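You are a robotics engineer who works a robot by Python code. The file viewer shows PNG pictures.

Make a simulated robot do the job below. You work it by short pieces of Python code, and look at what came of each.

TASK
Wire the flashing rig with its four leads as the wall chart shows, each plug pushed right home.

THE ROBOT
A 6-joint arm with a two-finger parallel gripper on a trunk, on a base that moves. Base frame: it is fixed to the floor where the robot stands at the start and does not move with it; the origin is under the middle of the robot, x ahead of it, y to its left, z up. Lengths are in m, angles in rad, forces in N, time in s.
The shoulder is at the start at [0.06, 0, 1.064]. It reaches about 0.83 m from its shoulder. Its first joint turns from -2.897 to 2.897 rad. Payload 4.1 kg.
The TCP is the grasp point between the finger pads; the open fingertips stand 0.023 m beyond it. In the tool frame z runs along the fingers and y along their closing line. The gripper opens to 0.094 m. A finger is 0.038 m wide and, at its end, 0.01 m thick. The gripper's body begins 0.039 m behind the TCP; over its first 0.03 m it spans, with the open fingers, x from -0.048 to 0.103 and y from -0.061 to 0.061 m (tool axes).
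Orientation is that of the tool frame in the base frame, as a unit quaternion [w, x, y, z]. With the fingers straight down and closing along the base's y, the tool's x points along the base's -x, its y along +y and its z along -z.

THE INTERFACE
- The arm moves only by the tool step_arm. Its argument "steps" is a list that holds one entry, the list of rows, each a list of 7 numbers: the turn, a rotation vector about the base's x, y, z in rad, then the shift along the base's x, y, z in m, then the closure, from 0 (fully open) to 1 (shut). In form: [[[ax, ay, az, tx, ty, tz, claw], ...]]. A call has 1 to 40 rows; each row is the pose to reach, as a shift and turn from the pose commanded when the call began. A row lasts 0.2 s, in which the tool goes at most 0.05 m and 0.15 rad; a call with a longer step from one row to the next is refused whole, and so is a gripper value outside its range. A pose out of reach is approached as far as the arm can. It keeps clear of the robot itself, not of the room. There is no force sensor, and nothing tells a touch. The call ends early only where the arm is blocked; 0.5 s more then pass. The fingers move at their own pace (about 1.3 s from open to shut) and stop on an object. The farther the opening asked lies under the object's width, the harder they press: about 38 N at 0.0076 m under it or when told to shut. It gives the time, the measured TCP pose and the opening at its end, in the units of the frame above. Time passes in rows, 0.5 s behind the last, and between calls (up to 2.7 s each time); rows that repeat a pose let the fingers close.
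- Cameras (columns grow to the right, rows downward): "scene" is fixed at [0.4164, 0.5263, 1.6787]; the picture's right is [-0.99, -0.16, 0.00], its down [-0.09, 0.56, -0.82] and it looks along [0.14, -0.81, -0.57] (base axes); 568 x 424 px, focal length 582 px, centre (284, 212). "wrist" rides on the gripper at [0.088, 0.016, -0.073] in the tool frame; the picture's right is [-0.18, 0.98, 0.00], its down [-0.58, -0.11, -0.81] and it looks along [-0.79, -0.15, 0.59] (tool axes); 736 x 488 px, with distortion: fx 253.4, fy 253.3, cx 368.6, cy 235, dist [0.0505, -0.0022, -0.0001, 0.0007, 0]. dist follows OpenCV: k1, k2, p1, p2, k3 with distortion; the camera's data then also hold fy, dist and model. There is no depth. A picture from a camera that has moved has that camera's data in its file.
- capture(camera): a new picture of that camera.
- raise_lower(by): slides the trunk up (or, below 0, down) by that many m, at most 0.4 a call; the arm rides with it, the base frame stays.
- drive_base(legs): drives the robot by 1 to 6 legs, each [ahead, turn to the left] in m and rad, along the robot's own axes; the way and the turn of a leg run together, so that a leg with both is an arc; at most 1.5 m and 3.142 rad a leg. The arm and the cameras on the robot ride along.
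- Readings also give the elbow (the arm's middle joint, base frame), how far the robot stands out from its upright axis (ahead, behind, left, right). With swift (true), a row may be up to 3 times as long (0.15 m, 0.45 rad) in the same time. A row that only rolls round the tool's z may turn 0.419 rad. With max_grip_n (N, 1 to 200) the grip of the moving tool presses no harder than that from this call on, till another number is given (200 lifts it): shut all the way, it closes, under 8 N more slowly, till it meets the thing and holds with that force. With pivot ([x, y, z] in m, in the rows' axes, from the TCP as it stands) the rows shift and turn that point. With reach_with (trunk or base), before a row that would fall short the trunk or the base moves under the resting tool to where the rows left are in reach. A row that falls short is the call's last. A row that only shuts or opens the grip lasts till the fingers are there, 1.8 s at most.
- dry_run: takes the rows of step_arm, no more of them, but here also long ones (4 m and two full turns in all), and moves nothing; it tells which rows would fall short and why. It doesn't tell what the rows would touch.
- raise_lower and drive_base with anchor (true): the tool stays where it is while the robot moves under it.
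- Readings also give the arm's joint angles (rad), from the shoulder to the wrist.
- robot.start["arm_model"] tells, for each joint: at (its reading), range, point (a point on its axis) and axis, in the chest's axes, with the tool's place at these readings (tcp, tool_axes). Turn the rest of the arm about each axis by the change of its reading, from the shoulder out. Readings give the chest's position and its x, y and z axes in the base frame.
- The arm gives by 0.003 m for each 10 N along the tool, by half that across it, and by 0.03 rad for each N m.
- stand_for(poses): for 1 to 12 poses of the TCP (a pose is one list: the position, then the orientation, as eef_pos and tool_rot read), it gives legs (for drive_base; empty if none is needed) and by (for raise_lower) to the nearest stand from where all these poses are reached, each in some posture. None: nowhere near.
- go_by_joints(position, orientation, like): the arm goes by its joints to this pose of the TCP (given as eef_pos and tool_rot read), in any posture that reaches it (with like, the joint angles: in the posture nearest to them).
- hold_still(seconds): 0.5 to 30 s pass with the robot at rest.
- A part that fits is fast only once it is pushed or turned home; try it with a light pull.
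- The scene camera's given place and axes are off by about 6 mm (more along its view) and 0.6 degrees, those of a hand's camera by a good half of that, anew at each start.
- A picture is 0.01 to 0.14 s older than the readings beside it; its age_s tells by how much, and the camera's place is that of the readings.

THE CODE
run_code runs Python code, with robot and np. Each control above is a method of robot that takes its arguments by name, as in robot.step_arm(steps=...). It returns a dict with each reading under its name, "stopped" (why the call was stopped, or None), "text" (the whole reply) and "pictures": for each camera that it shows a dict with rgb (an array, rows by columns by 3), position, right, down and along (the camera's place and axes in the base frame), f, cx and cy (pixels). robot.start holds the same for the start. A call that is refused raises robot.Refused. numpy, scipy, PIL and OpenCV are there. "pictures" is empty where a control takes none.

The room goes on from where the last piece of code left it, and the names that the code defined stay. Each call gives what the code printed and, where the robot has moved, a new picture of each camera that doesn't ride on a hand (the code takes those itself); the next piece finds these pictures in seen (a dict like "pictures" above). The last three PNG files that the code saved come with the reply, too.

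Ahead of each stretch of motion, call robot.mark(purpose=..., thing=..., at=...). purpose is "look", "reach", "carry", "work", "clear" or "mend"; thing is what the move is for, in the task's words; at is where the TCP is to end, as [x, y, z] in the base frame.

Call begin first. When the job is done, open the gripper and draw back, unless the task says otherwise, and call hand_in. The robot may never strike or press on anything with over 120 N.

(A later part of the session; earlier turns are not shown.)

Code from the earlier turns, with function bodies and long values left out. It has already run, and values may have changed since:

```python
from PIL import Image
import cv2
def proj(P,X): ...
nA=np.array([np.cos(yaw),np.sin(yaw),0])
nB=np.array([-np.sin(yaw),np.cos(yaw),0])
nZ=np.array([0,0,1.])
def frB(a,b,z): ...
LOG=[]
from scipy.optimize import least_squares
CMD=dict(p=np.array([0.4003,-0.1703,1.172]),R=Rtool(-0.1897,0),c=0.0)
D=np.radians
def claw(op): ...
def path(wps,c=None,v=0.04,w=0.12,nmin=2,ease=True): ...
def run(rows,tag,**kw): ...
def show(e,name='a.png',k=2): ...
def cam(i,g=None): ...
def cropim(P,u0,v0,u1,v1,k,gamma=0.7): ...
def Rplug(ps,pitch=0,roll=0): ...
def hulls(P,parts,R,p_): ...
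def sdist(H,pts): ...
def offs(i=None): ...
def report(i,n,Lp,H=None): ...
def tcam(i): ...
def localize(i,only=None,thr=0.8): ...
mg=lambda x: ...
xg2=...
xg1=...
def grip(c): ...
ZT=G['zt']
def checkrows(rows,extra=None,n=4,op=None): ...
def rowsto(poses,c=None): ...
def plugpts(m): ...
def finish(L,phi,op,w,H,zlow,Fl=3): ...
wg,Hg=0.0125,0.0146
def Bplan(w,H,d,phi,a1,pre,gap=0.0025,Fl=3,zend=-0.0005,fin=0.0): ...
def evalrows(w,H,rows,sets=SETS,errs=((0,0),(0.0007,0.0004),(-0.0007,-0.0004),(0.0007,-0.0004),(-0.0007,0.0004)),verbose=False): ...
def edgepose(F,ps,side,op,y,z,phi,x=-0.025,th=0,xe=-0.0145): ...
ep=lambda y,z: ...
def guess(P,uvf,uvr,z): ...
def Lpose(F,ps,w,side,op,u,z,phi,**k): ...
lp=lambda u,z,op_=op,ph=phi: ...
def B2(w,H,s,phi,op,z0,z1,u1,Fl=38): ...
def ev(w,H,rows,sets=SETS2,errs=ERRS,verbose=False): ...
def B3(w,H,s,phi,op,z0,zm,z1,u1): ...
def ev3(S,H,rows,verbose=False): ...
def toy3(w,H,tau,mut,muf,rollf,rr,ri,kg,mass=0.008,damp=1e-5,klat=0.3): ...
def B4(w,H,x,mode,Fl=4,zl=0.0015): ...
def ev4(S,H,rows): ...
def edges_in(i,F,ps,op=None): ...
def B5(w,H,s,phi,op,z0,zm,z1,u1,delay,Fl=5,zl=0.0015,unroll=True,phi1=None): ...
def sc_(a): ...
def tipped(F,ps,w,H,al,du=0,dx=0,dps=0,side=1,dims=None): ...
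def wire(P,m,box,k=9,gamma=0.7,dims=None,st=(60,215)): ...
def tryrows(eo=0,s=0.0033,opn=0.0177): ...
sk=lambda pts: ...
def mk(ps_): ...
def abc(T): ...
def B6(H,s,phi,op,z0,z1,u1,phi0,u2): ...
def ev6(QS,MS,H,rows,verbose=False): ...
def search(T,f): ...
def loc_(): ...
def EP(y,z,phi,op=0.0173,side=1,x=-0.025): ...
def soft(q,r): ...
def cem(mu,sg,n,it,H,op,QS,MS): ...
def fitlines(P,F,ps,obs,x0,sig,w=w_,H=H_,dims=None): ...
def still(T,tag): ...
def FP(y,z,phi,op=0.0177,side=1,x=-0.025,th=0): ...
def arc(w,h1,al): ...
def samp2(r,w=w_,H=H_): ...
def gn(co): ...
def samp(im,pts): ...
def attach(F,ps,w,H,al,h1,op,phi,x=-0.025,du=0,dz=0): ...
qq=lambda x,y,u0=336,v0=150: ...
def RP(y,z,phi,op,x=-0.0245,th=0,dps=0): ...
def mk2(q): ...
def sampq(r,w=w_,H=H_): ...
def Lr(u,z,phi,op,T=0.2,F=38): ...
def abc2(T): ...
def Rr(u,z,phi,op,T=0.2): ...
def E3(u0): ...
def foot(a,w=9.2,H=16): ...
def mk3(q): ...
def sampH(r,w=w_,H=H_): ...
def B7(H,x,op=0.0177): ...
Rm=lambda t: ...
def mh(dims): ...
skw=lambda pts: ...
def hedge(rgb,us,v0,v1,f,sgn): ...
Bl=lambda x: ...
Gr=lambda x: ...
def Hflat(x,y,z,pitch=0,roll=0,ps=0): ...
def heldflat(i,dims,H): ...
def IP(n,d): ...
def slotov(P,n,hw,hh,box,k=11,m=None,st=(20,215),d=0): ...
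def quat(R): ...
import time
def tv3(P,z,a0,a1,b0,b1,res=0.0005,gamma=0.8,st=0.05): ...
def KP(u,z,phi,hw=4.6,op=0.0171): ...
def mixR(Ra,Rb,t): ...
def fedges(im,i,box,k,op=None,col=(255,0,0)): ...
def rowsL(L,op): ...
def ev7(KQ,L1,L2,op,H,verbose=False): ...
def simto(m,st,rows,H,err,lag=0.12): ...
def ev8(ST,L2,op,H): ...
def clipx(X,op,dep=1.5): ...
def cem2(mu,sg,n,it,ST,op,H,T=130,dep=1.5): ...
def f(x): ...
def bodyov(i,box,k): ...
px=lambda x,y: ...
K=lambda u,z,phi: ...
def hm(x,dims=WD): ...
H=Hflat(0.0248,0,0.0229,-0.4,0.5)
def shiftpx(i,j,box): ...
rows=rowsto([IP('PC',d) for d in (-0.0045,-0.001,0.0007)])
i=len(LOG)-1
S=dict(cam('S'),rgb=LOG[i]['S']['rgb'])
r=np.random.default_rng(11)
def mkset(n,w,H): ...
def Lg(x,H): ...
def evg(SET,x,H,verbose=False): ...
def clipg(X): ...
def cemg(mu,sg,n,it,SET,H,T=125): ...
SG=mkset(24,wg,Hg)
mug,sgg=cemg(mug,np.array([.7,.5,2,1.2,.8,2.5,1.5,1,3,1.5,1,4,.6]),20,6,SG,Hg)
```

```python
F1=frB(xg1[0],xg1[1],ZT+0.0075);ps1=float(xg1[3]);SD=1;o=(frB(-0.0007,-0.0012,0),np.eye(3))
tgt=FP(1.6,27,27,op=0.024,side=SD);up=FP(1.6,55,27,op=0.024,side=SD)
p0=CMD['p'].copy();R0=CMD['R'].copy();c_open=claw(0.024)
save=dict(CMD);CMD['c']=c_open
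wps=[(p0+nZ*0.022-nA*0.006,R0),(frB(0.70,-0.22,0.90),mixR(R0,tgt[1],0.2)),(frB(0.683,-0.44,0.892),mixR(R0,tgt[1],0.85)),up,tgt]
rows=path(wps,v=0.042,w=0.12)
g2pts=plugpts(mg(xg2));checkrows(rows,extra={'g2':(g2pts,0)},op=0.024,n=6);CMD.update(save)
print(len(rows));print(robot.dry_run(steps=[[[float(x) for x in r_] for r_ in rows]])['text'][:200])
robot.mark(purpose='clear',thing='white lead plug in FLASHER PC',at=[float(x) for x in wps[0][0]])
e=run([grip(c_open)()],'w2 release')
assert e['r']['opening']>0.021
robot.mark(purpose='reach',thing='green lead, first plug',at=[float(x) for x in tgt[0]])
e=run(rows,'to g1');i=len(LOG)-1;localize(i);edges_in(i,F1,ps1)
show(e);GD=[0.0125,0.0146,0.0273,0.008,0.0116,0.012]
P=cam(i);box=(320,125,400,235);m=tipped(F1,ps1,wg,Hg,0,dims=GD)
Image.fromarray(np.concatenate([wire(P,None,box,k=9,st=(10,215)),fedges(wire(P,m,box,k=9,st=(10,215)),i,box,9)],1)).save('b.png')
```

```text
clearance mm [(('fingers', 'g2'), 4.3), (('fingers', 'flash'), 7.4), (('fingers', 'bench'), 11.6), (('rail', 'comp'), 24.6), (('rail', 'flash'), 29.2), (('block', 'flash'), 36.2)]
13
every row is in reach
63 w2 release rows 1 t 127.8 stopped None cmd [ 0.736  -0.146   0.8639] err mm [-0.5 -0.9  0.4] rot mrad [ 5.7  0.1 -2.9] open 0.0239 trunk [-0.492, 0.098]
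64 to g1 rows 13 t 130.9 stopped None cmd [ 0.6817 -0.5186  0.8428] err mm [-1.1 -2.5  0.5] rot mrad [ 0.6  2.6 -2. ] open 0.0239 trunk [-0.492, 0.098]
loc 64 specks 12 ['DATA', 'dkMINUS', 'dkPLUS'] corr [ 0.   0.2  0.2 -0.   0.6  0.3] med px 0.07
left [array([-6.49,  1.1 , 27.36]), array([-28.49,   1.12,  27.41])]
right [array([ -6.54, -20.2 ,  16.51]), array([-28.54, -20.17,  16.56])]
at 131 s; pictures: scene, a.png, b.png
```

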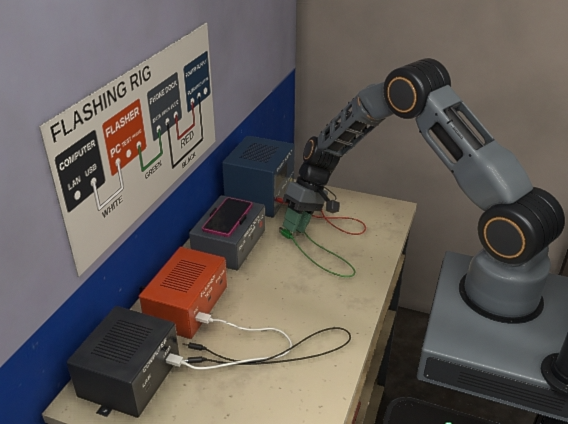

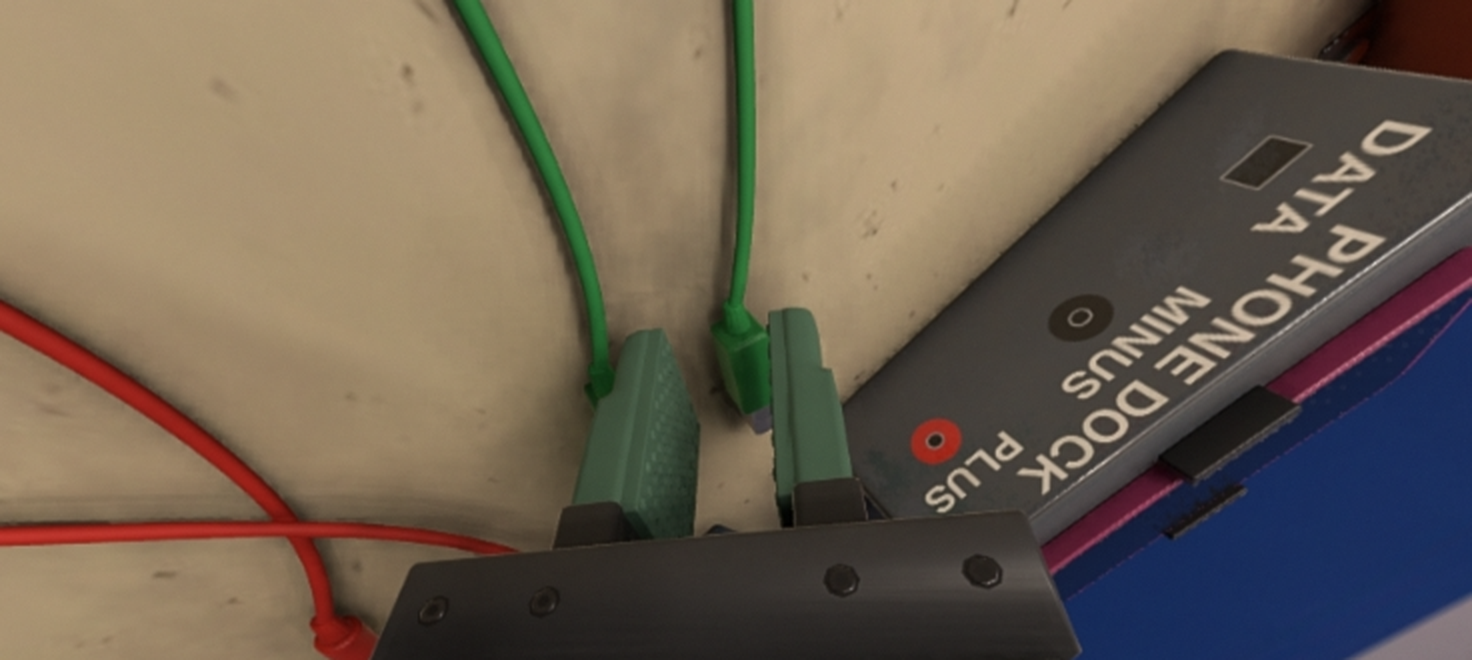

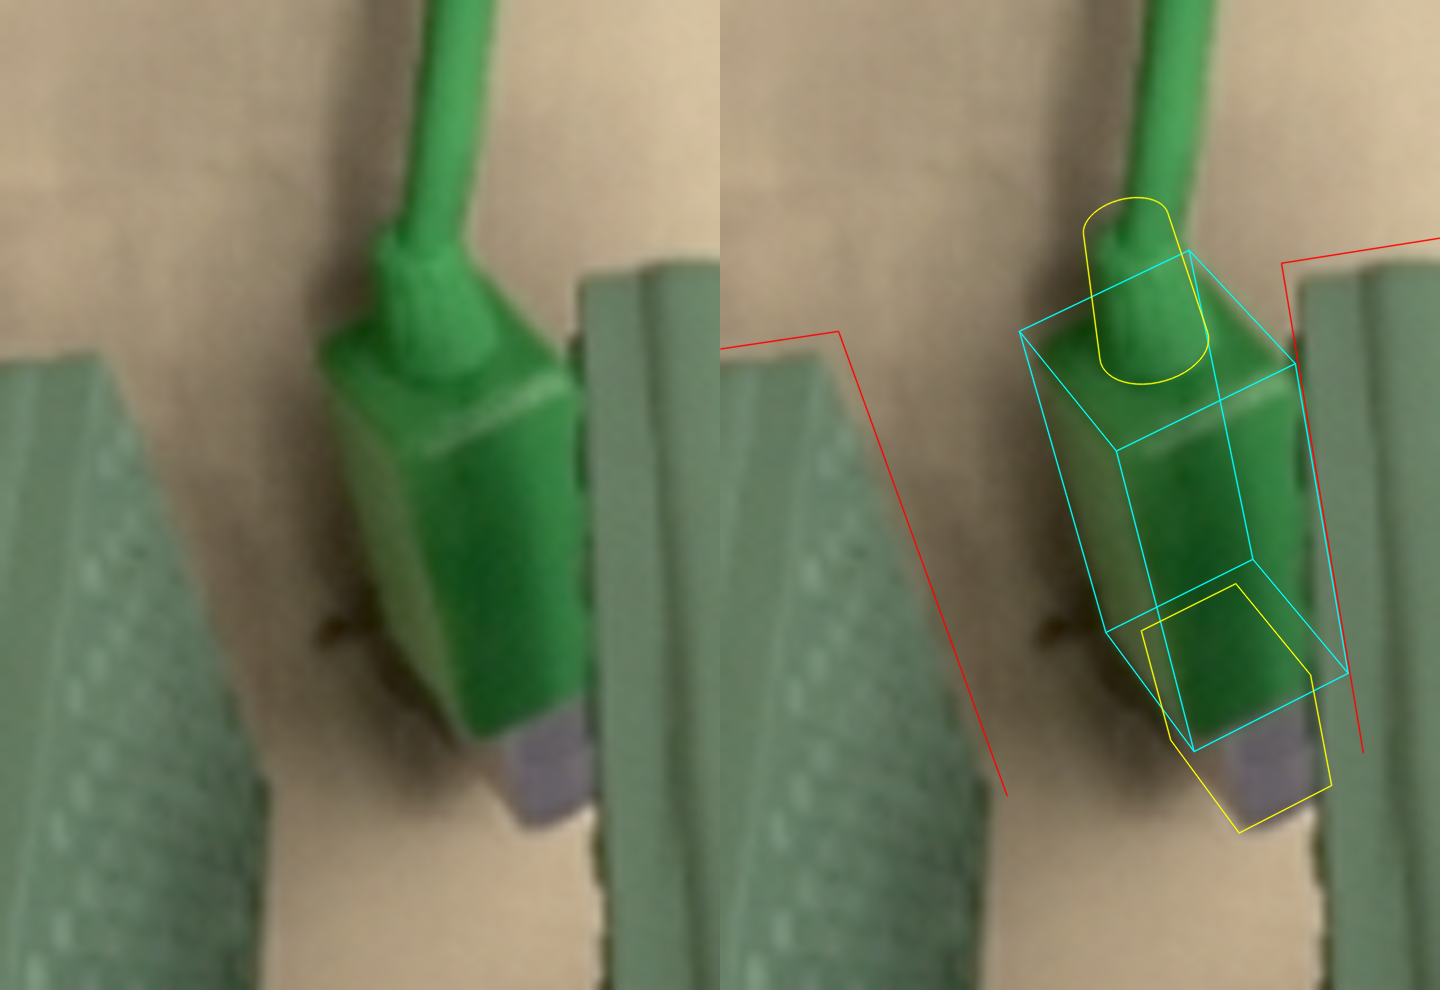

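```python
def rbox(w,h,L,e_):
    pts=[]
    for sx in(0,1):
        for sy in(-1,1):
            for sz in(-1,1):
                c=np.array([-e_ if sx==0 else -L+e_,sy*(w/2-e_),sz*(h/2-e_)])
                for v in np.array([[1,0,0],[0,1,0],[0,0,1],[.707,.707,0],[.707,0,.707],[0,.707,.707],[.577,.577,.577]]):
                    pts.append(c+e_*v*np.array([1 if sx==0 else -1,sy,sz]))
    return np.array(pts)
def gedge(P,uv,n,rng=3):
    """subpixel green/not-green edge along normal n"""
    t=np.arange(-rng,rng+.01,0.1);U=(np.array(uv)+np.outer(t,n)).astype(np.float32)
    im=P['rgb'].astype(np.float32);g=(im[...,1]-im[...,0])/(im.sum(2)+20)
    v=cv2.remap(g,U[:,:1].copy(),U[:,1:].copy(),cv2.INTER_CUBIC).ravel();return t,v
i=64;P=cam(i);px=lambda x,y:np.array((320+x/9-.5,125+y/9-.5))
sil=[px(*p_) for p_ in[(324,372),(345,455),(368,545),(386,618),(410,660),(440,700),(500,733),(540,713),(575,695),(505,305),(530,333),(555,360),(335,332),(360,319)]]
inner=[px(*p_) for p_ in[(435,443),(490,416),(545,388)]]
def f(z):
    lat,dx,dps,w,h,L=z*[0.002,0.002,2,0.001,0.001,0.001]+[0,0,0,0.0125,0.0146,0.0273]
    Rp=Rplug(ps1+dps);c=np.r_[F1[:2],ZT+h/2]+Rp[:,1]*lat+Rp[:,0]*dx
    Hh=hulls(P,[rbox(w,h,L,0.001)],Rp,c)[0];d=sdist(Hh,np.array(sil))
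    pa,pb=proj(P,c+Rp@np.array([-L+.0003,-w/2,h/2-.0003])),proj(P,c+Rp@np.array([-L+.0003,w/2,h/2-.0003]));u=(pb-pa)/np.linalg.norm(pb-pa)
    return np.r_[d/0.3,[np.cross(u,q-pa)/0.4 for q in inner],z]
s_=least_squares(f,np.zeros(6));x=s_.x*[2,2,2,1,1,1]+[0,0,0,12.5,14.6,27.3];print(np.round(x,2),np.round(s_.fun,1));print(np.round(np.sqrt(np.diag(np.linalg.inv(s_.jac.T@s_.jac)))*[2,2,2,1,1,1],2))
Rp=Rplug(ps1+x[2]);Fn=F1+Rp[:,1]*x[0]*1e-3+Rp[:,0]*x[1]*1e-3;dims=[x[3]*1e-3,x[4]*1e-3,x[5]*1e-3,0.008,0.0116,0.012]
m=tipped(Fn,ps1+x[2],dims[0],dims[1],0,dims=dims);box=(345,140,395,225)
Image.fromarray(np.concatenate([wire(P,None,box,k=12,st=(10,215)),wire(P,m,box,k=12,st=(10,215))],1)).save('b.png')
Image.fromarray(cropim(LOG[64]['S'],150,295,230,380,10,0.8)).save('a.png')
```

```text
[-0.22  0.31 -1.18 11.99 14.47 26.84] [-0.2 -0.1 -0.1  0.1  0.2  0.1  0.1 -0.  -0.3  0.2 -0.1 -0.1 -0.2  0.3  0.5  0.2 -0.4 -0.1  0.2 -0.6 -0.5 -0.1 -0.5]
[0.17 0.28 0.5  0.18 0.23 0.24]
at 131 s; pictures: b.png, a.png
```

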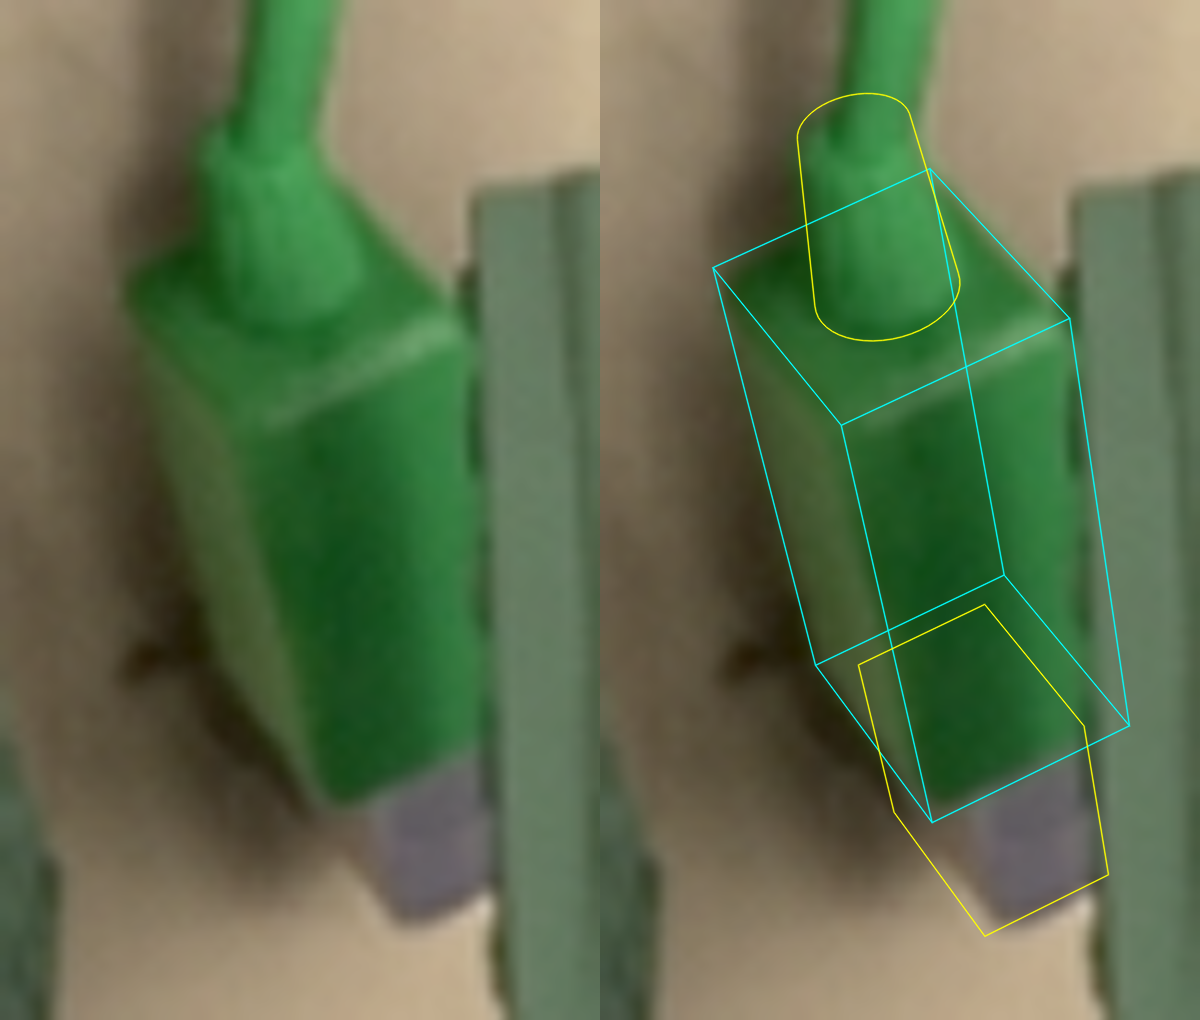

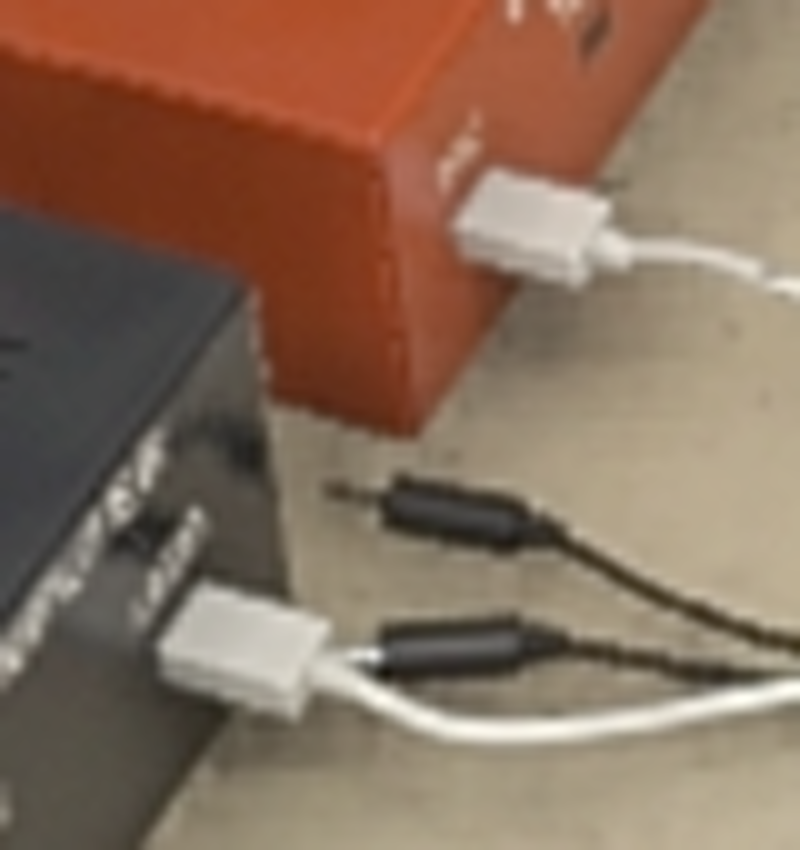

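```python
F1=Fn;ps1=ps1+x[2];wg,Hg=0.012,0.0145;GD=[0.012,0.0145,0.027,0.0078,0.0116,0.012];o=offs(64)
K=lambda u,z,phi:FP(6.0+u,z,phi,op=0.0165,side=SD)
poses=[K(-4.8,24.5,27),K(-4.8,21.5,27),K(-4.8,19,27),K(-4.8,17,27),K(-4.8,15,27),K(-4.8,13,27),K(-4.8,11.8,27),K(-4.0,11.6,27),K(-2.8,11.5,27)]
rows=rowsto(poses,c=claw(0.0167));checkrows(rows,extra={'g2':(g2pts,0)},op=0.0165)
robot.mark(purpose='work',thing='green lead, first plug: roll it flat',at=[float(x) for x in K(11,8,14.5)[0]])
e=run(rows,'g1 top');i=len(LOG)-1;localize(i);edges_in(i,F1,ps1)
P=cam(i);box=(330,145,395,240);m=tipped(F1,ps1,wg,Hg,2,dims=GD,side=SD)
Image.fromarray(np.concatenate([wire(P,None,box,k=10,st=(10,215)),fedges(wire(P,m,box,k=10,st=(10,215)),i,box,10)],1)).save('b.png')
```

```text
clearance mm [(('fingers', 'bench'), -1.0), (('fingers', 'g2'), 0.4), (('rail', 'g2'), 35.3), (('rail', 'dock'), 35.7)]
65 g1 top rows 9 t 132.8 stopped None cmd [ 0.6847 -0.5137  0.8286] err mm [-1.4 -3.8  3.5] rot mrad [ 5.3 -7.1  1.8] open 0.0169 trunk [-0.492, 0.098]
loc 65 specks 10 ['DATA', 'dkMINUS', 'dkPLUS'] corr [ 0.4 -0.1  0.7 -0.6  0.3  0.1] med px 0.08
left [array([-5.28,  1.75, 14.32]), array([-27.28,   1.7 ,  14.2 ])]
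right [array([ -5.2 , -13.24,   6.52]), array([-27.2, -13.3,   6.4])]
at 133 s; pictures: scene, b.png
```

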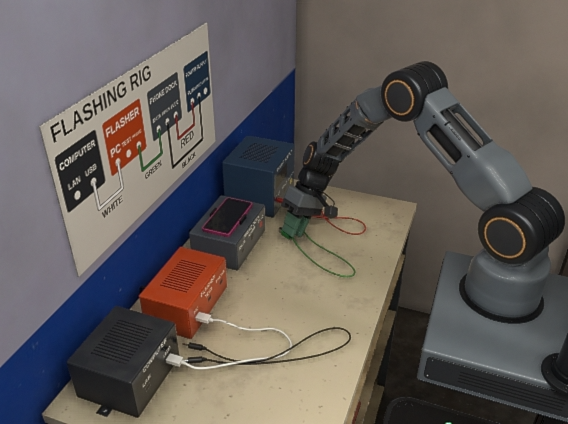

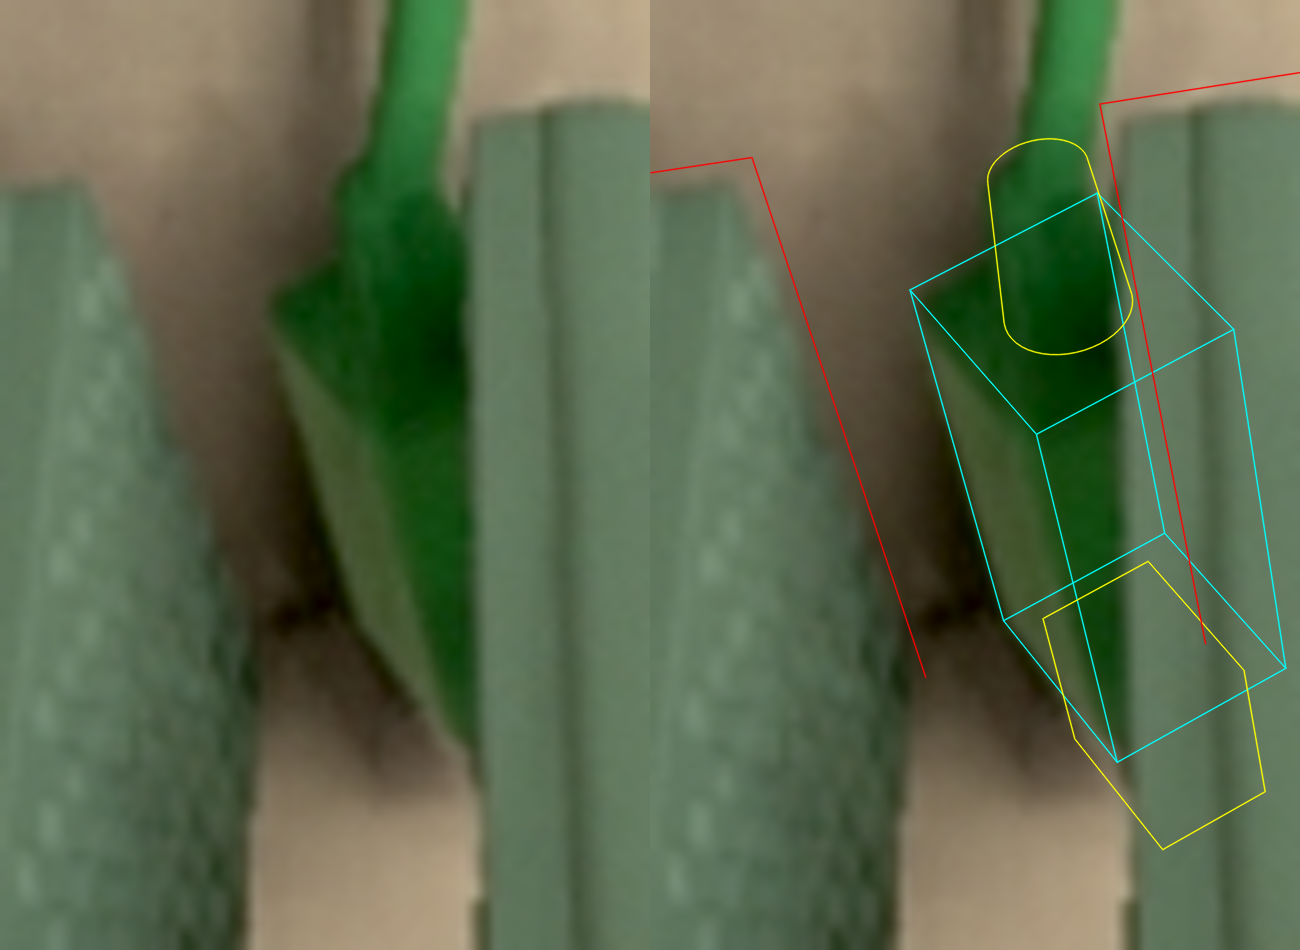

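```python
poses=[K(-1.1,11.4,26.6),K(0.9,11.3,26),K(3.0,11.2,25)]
e=run(rowsto(poses),'g1 tip');i=len(LOG)-1;localize(i);edges_in(i,F1,ps1)
P=cam(i);box=(330,145,395,240);m=tipped(F1,ps1,wg,Hg,29,dims=GD,side=SD)
Image.fromarray(np.concatenate([wire(P,None,box,k=10,st=(10,215)),fedges(wire(P,m,box,k=10,st=(10,215)),i,box,10)],1)).save('b.png')
```

```text
66 g1 tip rows 3 t 133.8 stopped None cmd [ 0.6878 -0.5081  0.8289] err mm [-0.8 -1.1  3.8] rot mrad [ 11.  -11.3   1.8] open 0.0173 trunk [-0.492, 0.098]
loc 66 specks 8 ['DATA', 'dkMINUS', 'dkPLUS'] corr [ 1.1  1.2  0.9 -0.5  0.1 -0.4] med px 0.11
left [array([-5.37, 10.86, 14.24]), array([-27.37,  10.79,  14.15])]
right [array([-5.29, -4.71,  6.71]), array([-27.29,  -4.78,   6.61])]
at 134 s; pictures: scene, b.png
```

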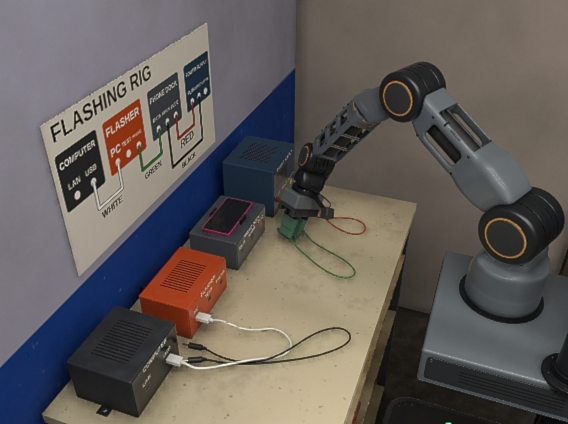

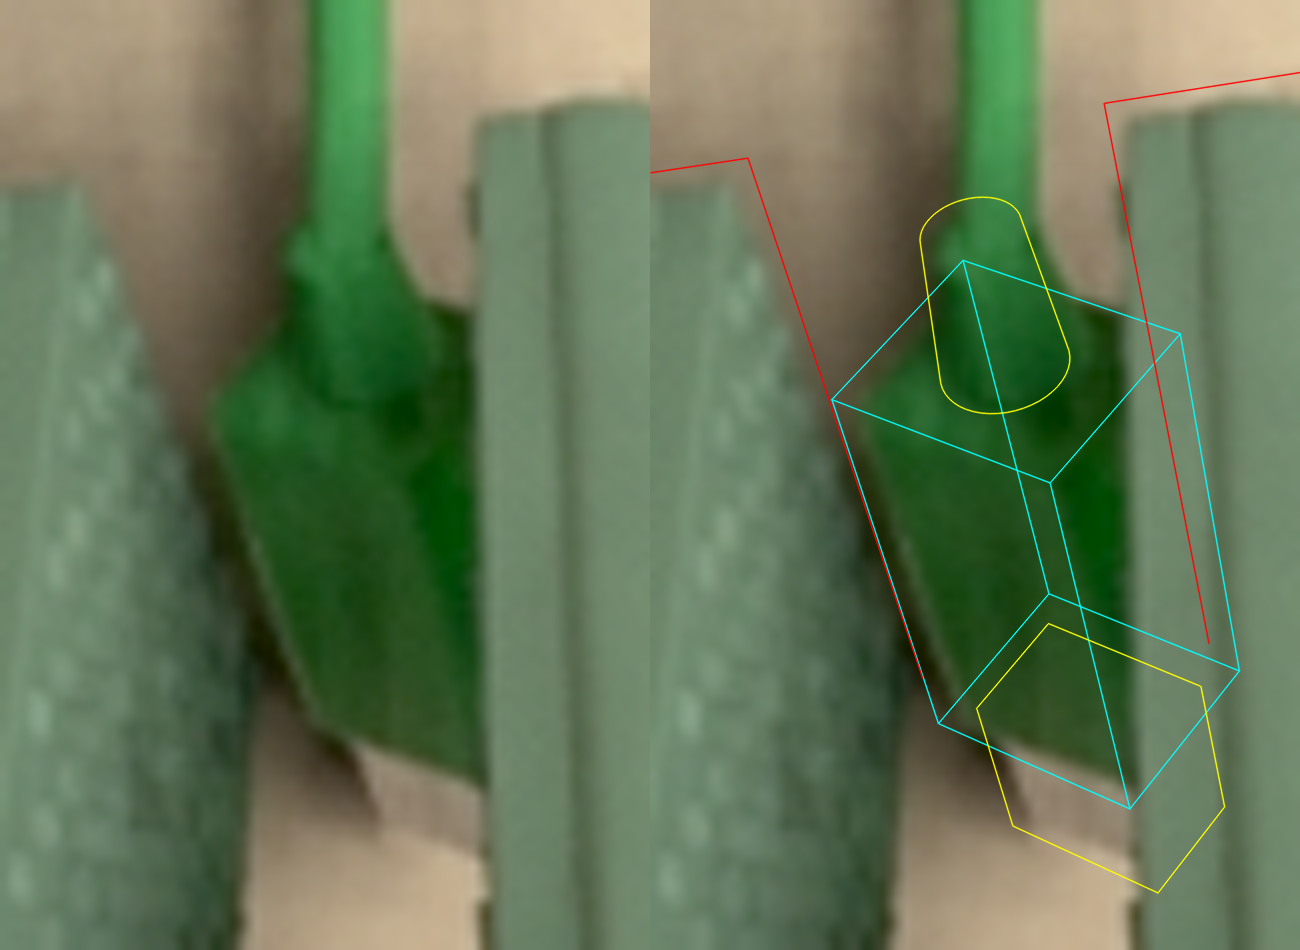

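```python
L2m=[(5.4,10.2,22.6),(7.6,9.3,20.3),(9.7,8.5,17),(10.8,8,14.5)]
e=run(rowsto([K(*l) for l in L2m]),'g1 tip2');i=len(LOG)-1;localize(i);edges_in(i,F1,ps1)
P=cam(i);box=(330,145,395,245);m=tipped(F1,ps1,wg,Hg,72,du=-0.0025,dims=GD,side=SD)
Image.fromarray(np.concatenate([wire(P,None,box,k=10,st=(10,215)),fedges(wire(P,m,box,k=10,st=(10,215)),i,box,10)],1)).save('b.png')
```

```text
67 g1 tip2 rows 4 t 135.7 stopped None cmd [ 0.6931 -0.4982  0.8286] err mm [-1.1 -2.4 -0.2] rot mrad [ 4.2 -3.2  0.2] open 0.0169 trunk [-0.492, 0.098]
loc 67 specks 9 ['dkMINUS'] corr [-0.4  0.8  0.  -0.7  0.1 -0. ] med px 0.12
left [array([-5.89, 16.98,  7.55]), array([-27.89,  16.98,   7.48])]
right [array([-5.87,  0.64,  3.24]), array([-27.87,   0.64,   3.17])]
at 136 s; pictures: scene, b.png
```

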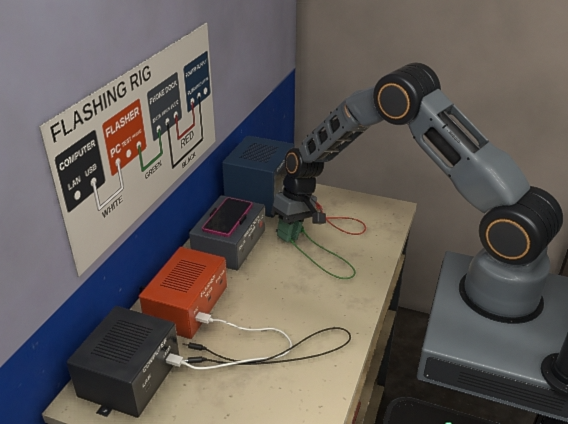

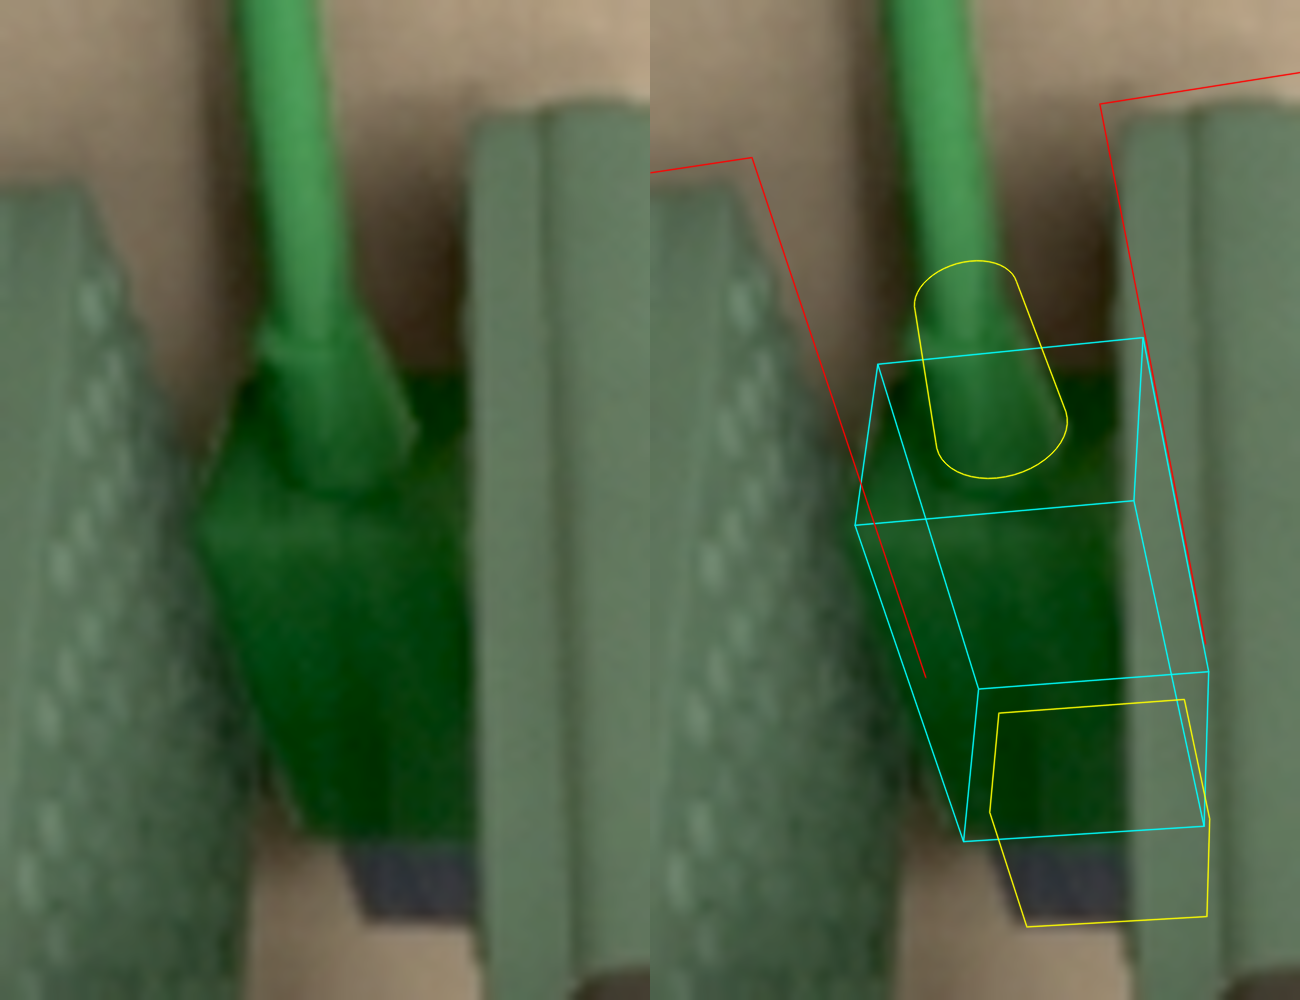

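```python
robot.mark(purpose='reach',thing='green lead, first plug',at=[float(x) for x in CMD['p']])
e=run([grip(1.0)(),grip(1.0)()],'grip g1');i=len(LOG)-1
box=(335,160,395,245);k=11
ims=[wire(tcam(i),None,box,k=k,st=(5,200)),wire(tcam(i),hm([0.0252,0,-0.0212,0,0,0],GD),box,k=k,st=(5,200))]
Image.fromarray(np.concatenate(ims,1)).save('a.png')
```

```text
68 grip g1 rows 2 t 136.9 stopped None cmd [ 0.6931 -0.4982  0.8286] err mm [-1.1 -2.4 -0.3] rot mrad [ 4.2 -3.2  0.2] open 0.0137 trunk [-0.492, 0.098]
at 137 s; pictures: scene, a.png
```

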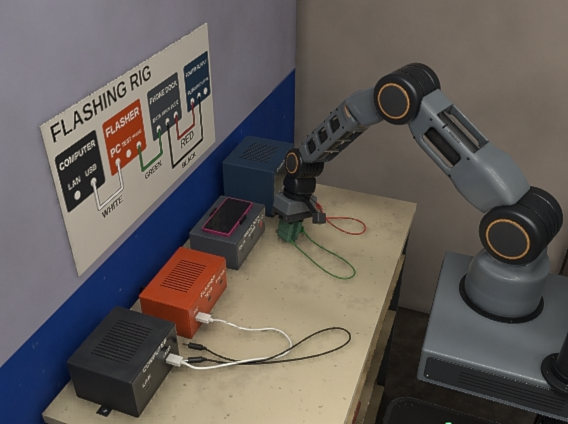

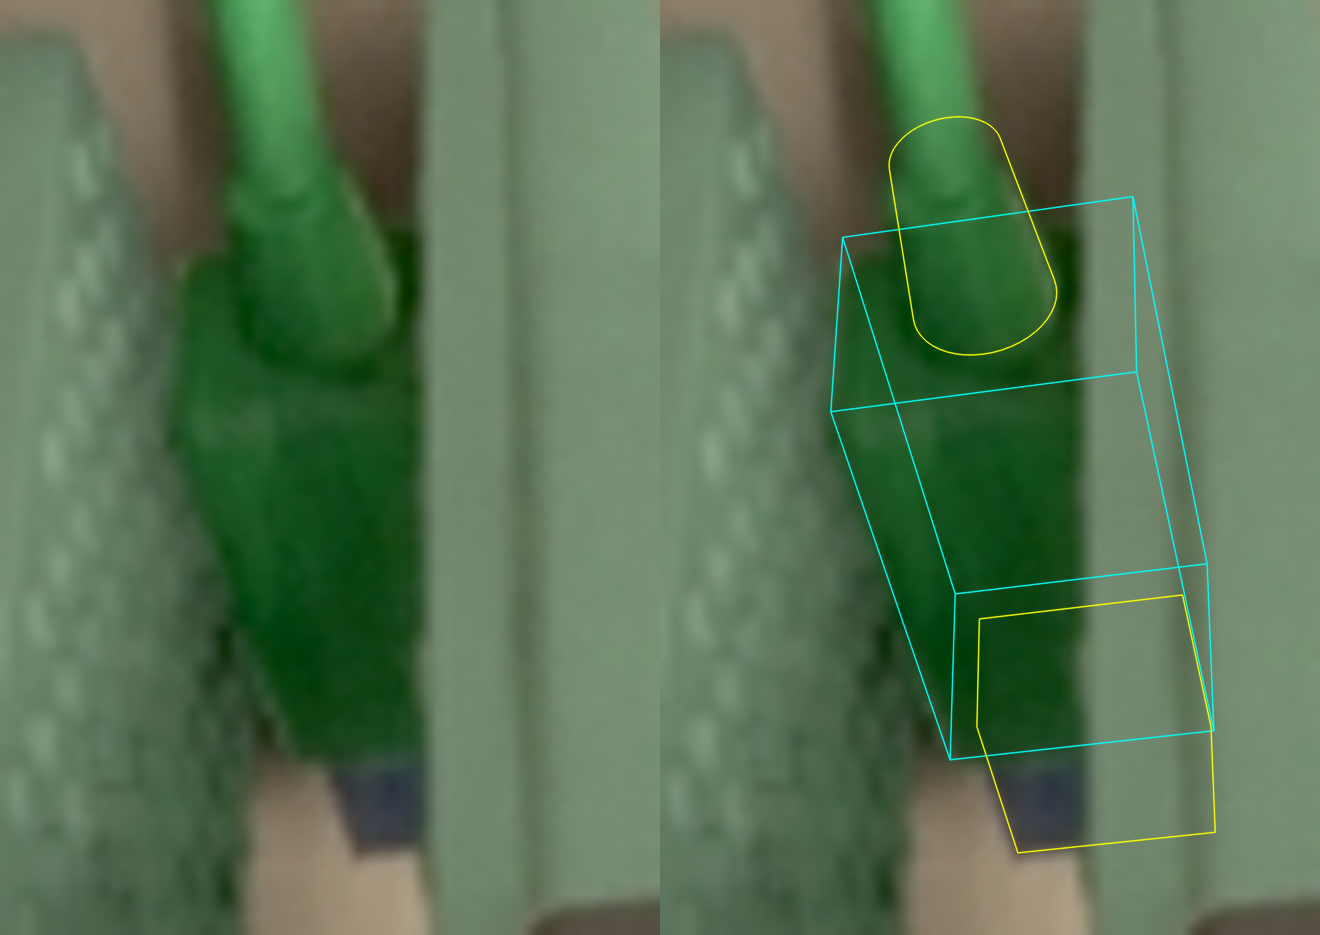

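```python
Hg=0.014;GD=[0.012,0.014,0.027,0.0078,0.0116,0.012]
H=Hflat(0.0252,0,0.0206,0.2,0);dS=nB*0.0001;o=(frB(-0.001,-0.001,0),np.eye(3))
p0=CMD['p'].copy();R0=CMD['R'].copy();tgt=IP('PHONE',0.0165);pre=IP('PHONE',0.04)
wps=[(p0+nZ*0.022,mixR(R0,tgt[1],0.1)),(frB(0.687,-0.40,0.866),mixR(R0,tgt[1],0.7)),pre,tgt]
rows=path(wps,v=0.038,w=0.12);checkrows(rows,op=0.014);print(len(rows))
print(robot.dry_run(steps=[[[float(x) for x in r_] for r_ in rows]])['text'][:200])
robot.mark(purpose='carry',thing='green lead plug to FLASHER PHONE',at=[float(x) for x in tgt[0]])
e=run(rows,'PHONE 16');i=len(LOG)-1;localize(i,['DATA','dkMINUS','dkPLUS']);report(i,'PHONE',0.012,H)
show(e);box=(335,165,400,265)
Image.fromarray(np.concatenate([wire(cam(i),None,box,k=10,st=(10,200)),slotov(cam(i),'PHONE',0.0069,0.0049,box,k=10,m=heldflat(i,GD,H),st=(10,200))],1)).save('b.png')
```

```text
clearance mm [(('fingers', 'bench'), 13.2), (('block', 'dock'), 20.4), (('block', 'flash'), 20.5), (('rail', 'flash'), 20.8)]
11
every row is in reach
69 PHONE 16 rows 11 t 139.6 stopped None cmd [ 0.7183 -0.2557  0.8613] err mm [-2.6 -0.4 -0.4] rot mrad [ 4.5 -2.1 -3.2] open 0.0137 trunk [-0.492, 0.098]
loc 69 specks 13 ['DATA', 'dkPLUS'] corr [ 0.   1.8 -0.6  0.2 -0.4  0.3] med px 0.15
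view 69 shoulder-sock mm [-16.88   0.67  -0.35] tip-sock [-4.88  0.55 -0.35] roll,pitch(down+),yaw [ 0.2  -0.02 -0.27] | tool-cmd [-1.39 -0.47 -0.36] [ 3.4 -0.4 -4.6]
at 140 s; pictures: scene, a.png, b.png
```

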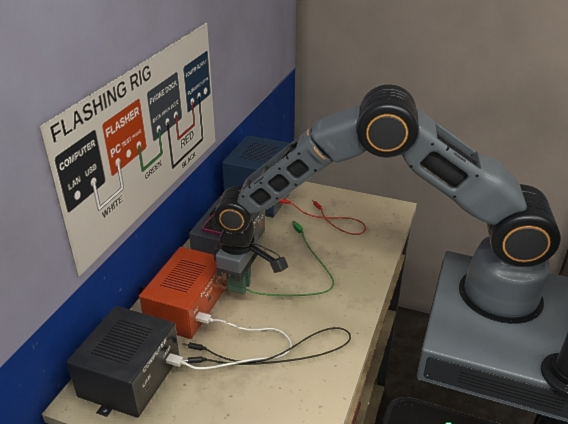

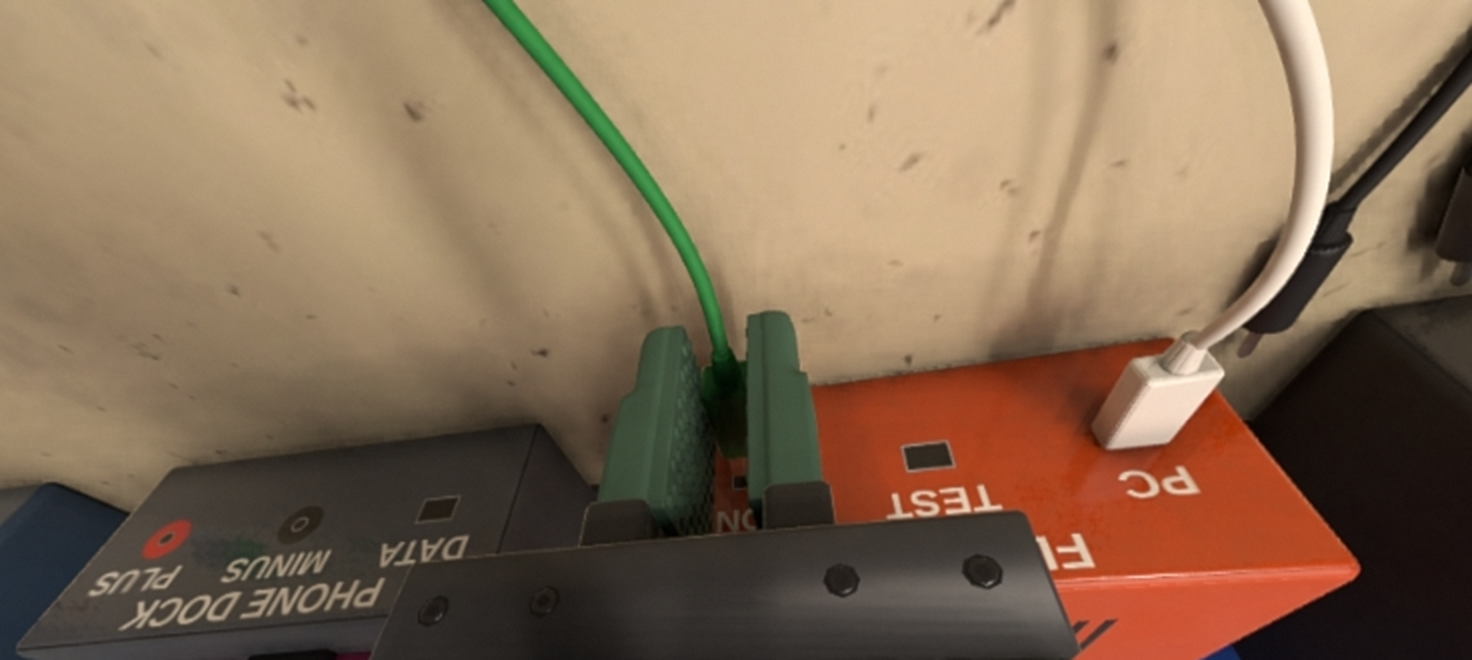

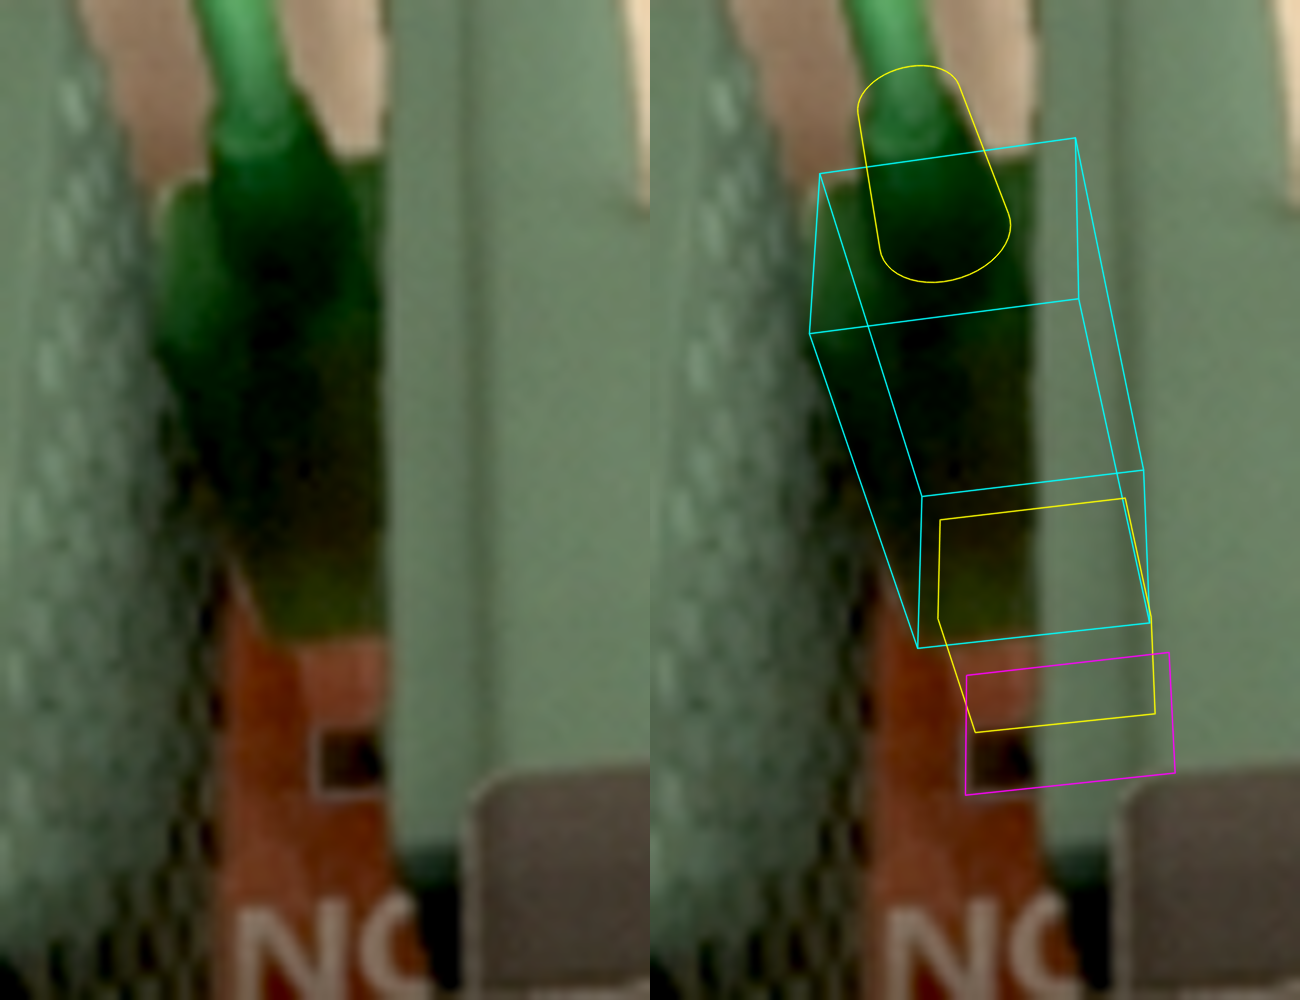

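```python
localize(69,['TEST','DATA','dkMINUS','dkPLUS']);report(69,'PHONE',0.012,H);o=offs(69);dS=nB*0.0+nZ*0.0001
robot.mark(purpose='work',thing='green lead plug into FLASHER PHONE',at=[float(x) for x in IP('PHONE',0)[0]])
rows=rowsto([IP('PHONE',d) for d in (0.0152,0.0132,0.011,0.0085,0.006)]);checkrows(rows,op=0.014)
e=run(rows,'g1 feed');i=len(LOG)-1;localize(i,['TEST','DATA','dkMINUS','dkPLUS']);report(i,'PHONE',0.012,H)
Image.fromarray(np.concatenate([wire(cam(i),None,box,k=10,st=(10,200)),slotov(cam(i),'PHONE',0.0069,0.0049,box,k=10,m=heldflat(i,GD,H),st=(10,200))],1)).save('b.png')
```

```text
loc 69 specks 13 ['TEST', 'DATA', 'dkPLUS'] corr [-0.4  1.8 -0.6  0.2 -0.3  0.2] med px 0.13
view 69 shoulder-sock mm [-16.89   0.71  -0.44] tip-sock [-4.89  0.59 -0.43] roll,pitch(down+),yaw [ 0.17 -0.02 -0.27] | tool-cmd [-1.4  -0.42 -0.45] [ 2.9 -0.4 -4.7]
clearance mm [(('fingers', 'flash'), 10.7), (('rail', 'flash'), 14.8), (('block', 'flash'), 20.9), (('rail', 'dock'), 33.4)]
70 g1 feed rows 5 t 141.0 stopped None cmd [ 0.7292 -0.2565  0.8619] err mm [-3.6 -0.  -1. ] rot mrad [4.9 3.2 2.1] open 0.0137 trunk [-0.492, 0.098]
loc 70 specks 10 ['TEST', 'DATA', 'dkPLUS'] corr [-0.4  2.4 -1.2 -0.6 -0.4  0.3] med px 0.1
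view 70 shoulder-sock mm [-8.13  0.12 -0.55] tip-sock [ 3.87  0.12 -0.62] roll,pitch(down+),yaw [0.15 0.35 0.31] | tool-cmd [-3.41 -0.52 -0.95] [5.6 5.6 0.7]
at 141 s; pictures: scene, b.png
```

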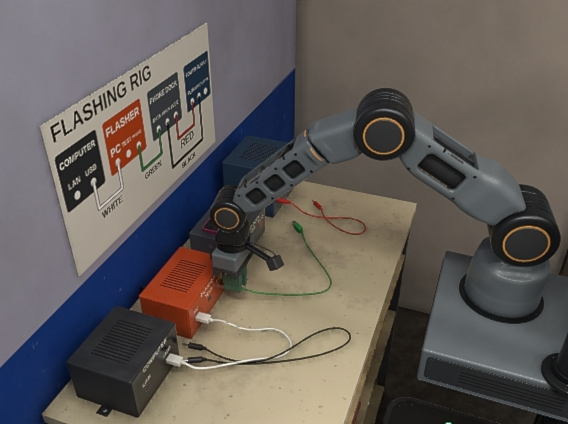

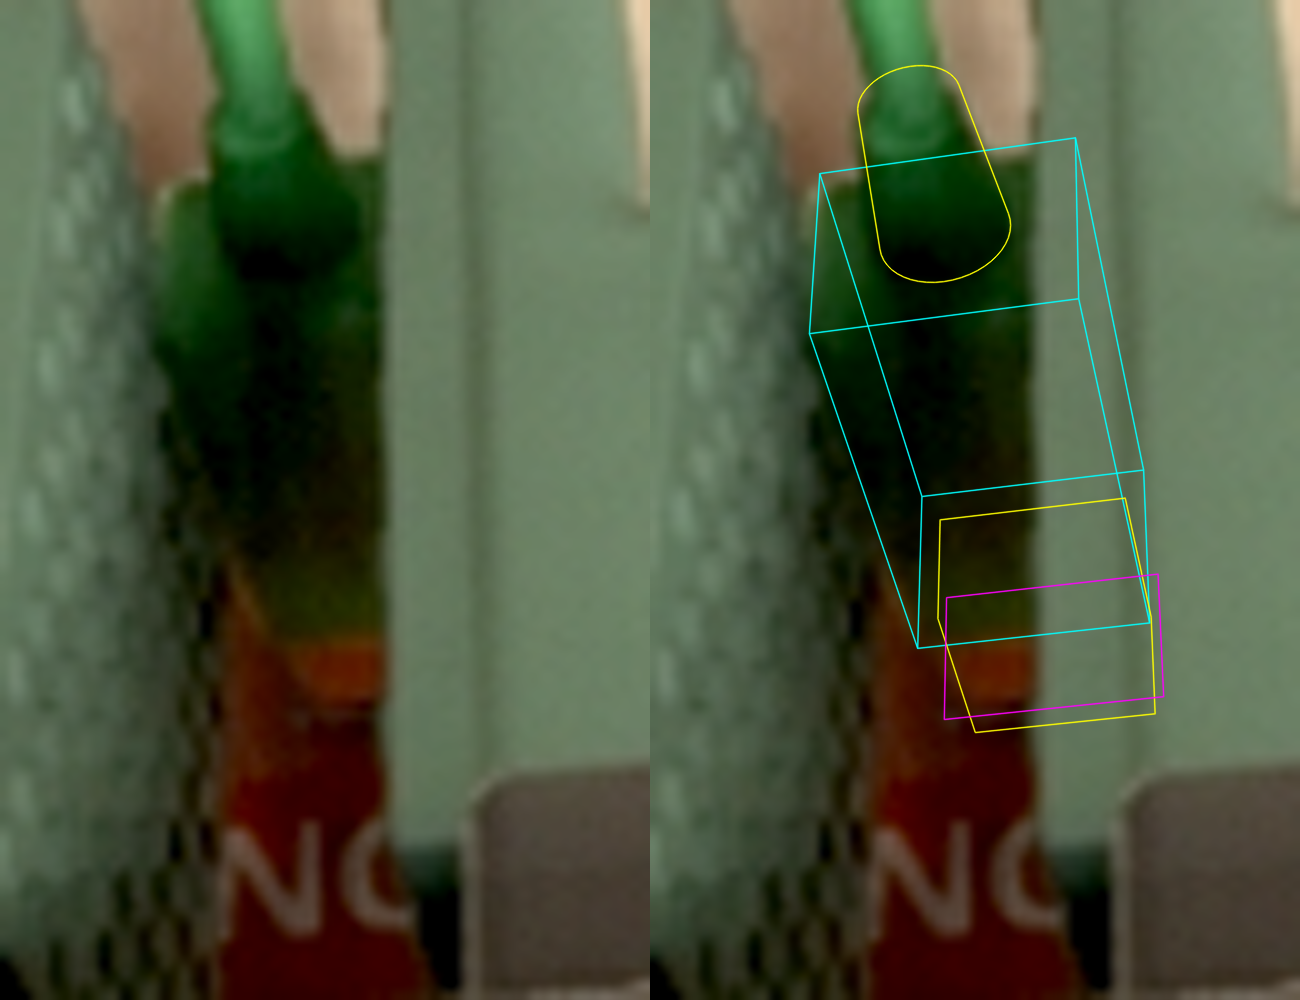

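```python
dS=nZ*0.0003
rows=rowsto([IP('PHONE',d) for d in (0.003,0.0,-0.003,-0.0055,-0.007)])
e=run(rows,'g1 push');i=len(LOG)-1;localize(i,['TEST','DATA','dkMINUS','dkPLUS']);report(i,'PHONE',0.012,H)
Image.fromarray(np.concatenate([wire(cam(i),None,box,k=10,st=(10,200)),slotov(cam(i),'PHONE',0.0069,0.0049,box,k=10,m=heldflat(i,GD,H),st=(10,200))],1)).save('b.png')
```

```text
71 g1 push rows 5 t 142.2 stopped None cmd [ 0.7422 -0.2565  0.8621] err mm [-7.4 -2.  -1.8] rot mrad [ 8.2 11.6  0.1] open 0.0137 trunk [-0.492, 0.098]
loc 71 specks 10 ['TEST', 'DATA', 'dkPLUS'] corr [-0.9  1.4 -0.2 -0.3  0.5  0.4] med px 0.06
view 71 shoulder-sock mm [ 0.61 -0.2  -0.64] tip-sock [12.61 -0.21 -0.81] roll,pitch(down+),yaw [0.14 0.8  0.28] | tool-cmd [-7.5  -0.76 -1.04] [ 5.5 13.6  0.2]
at 142 s; pictures: scene, b.png
```

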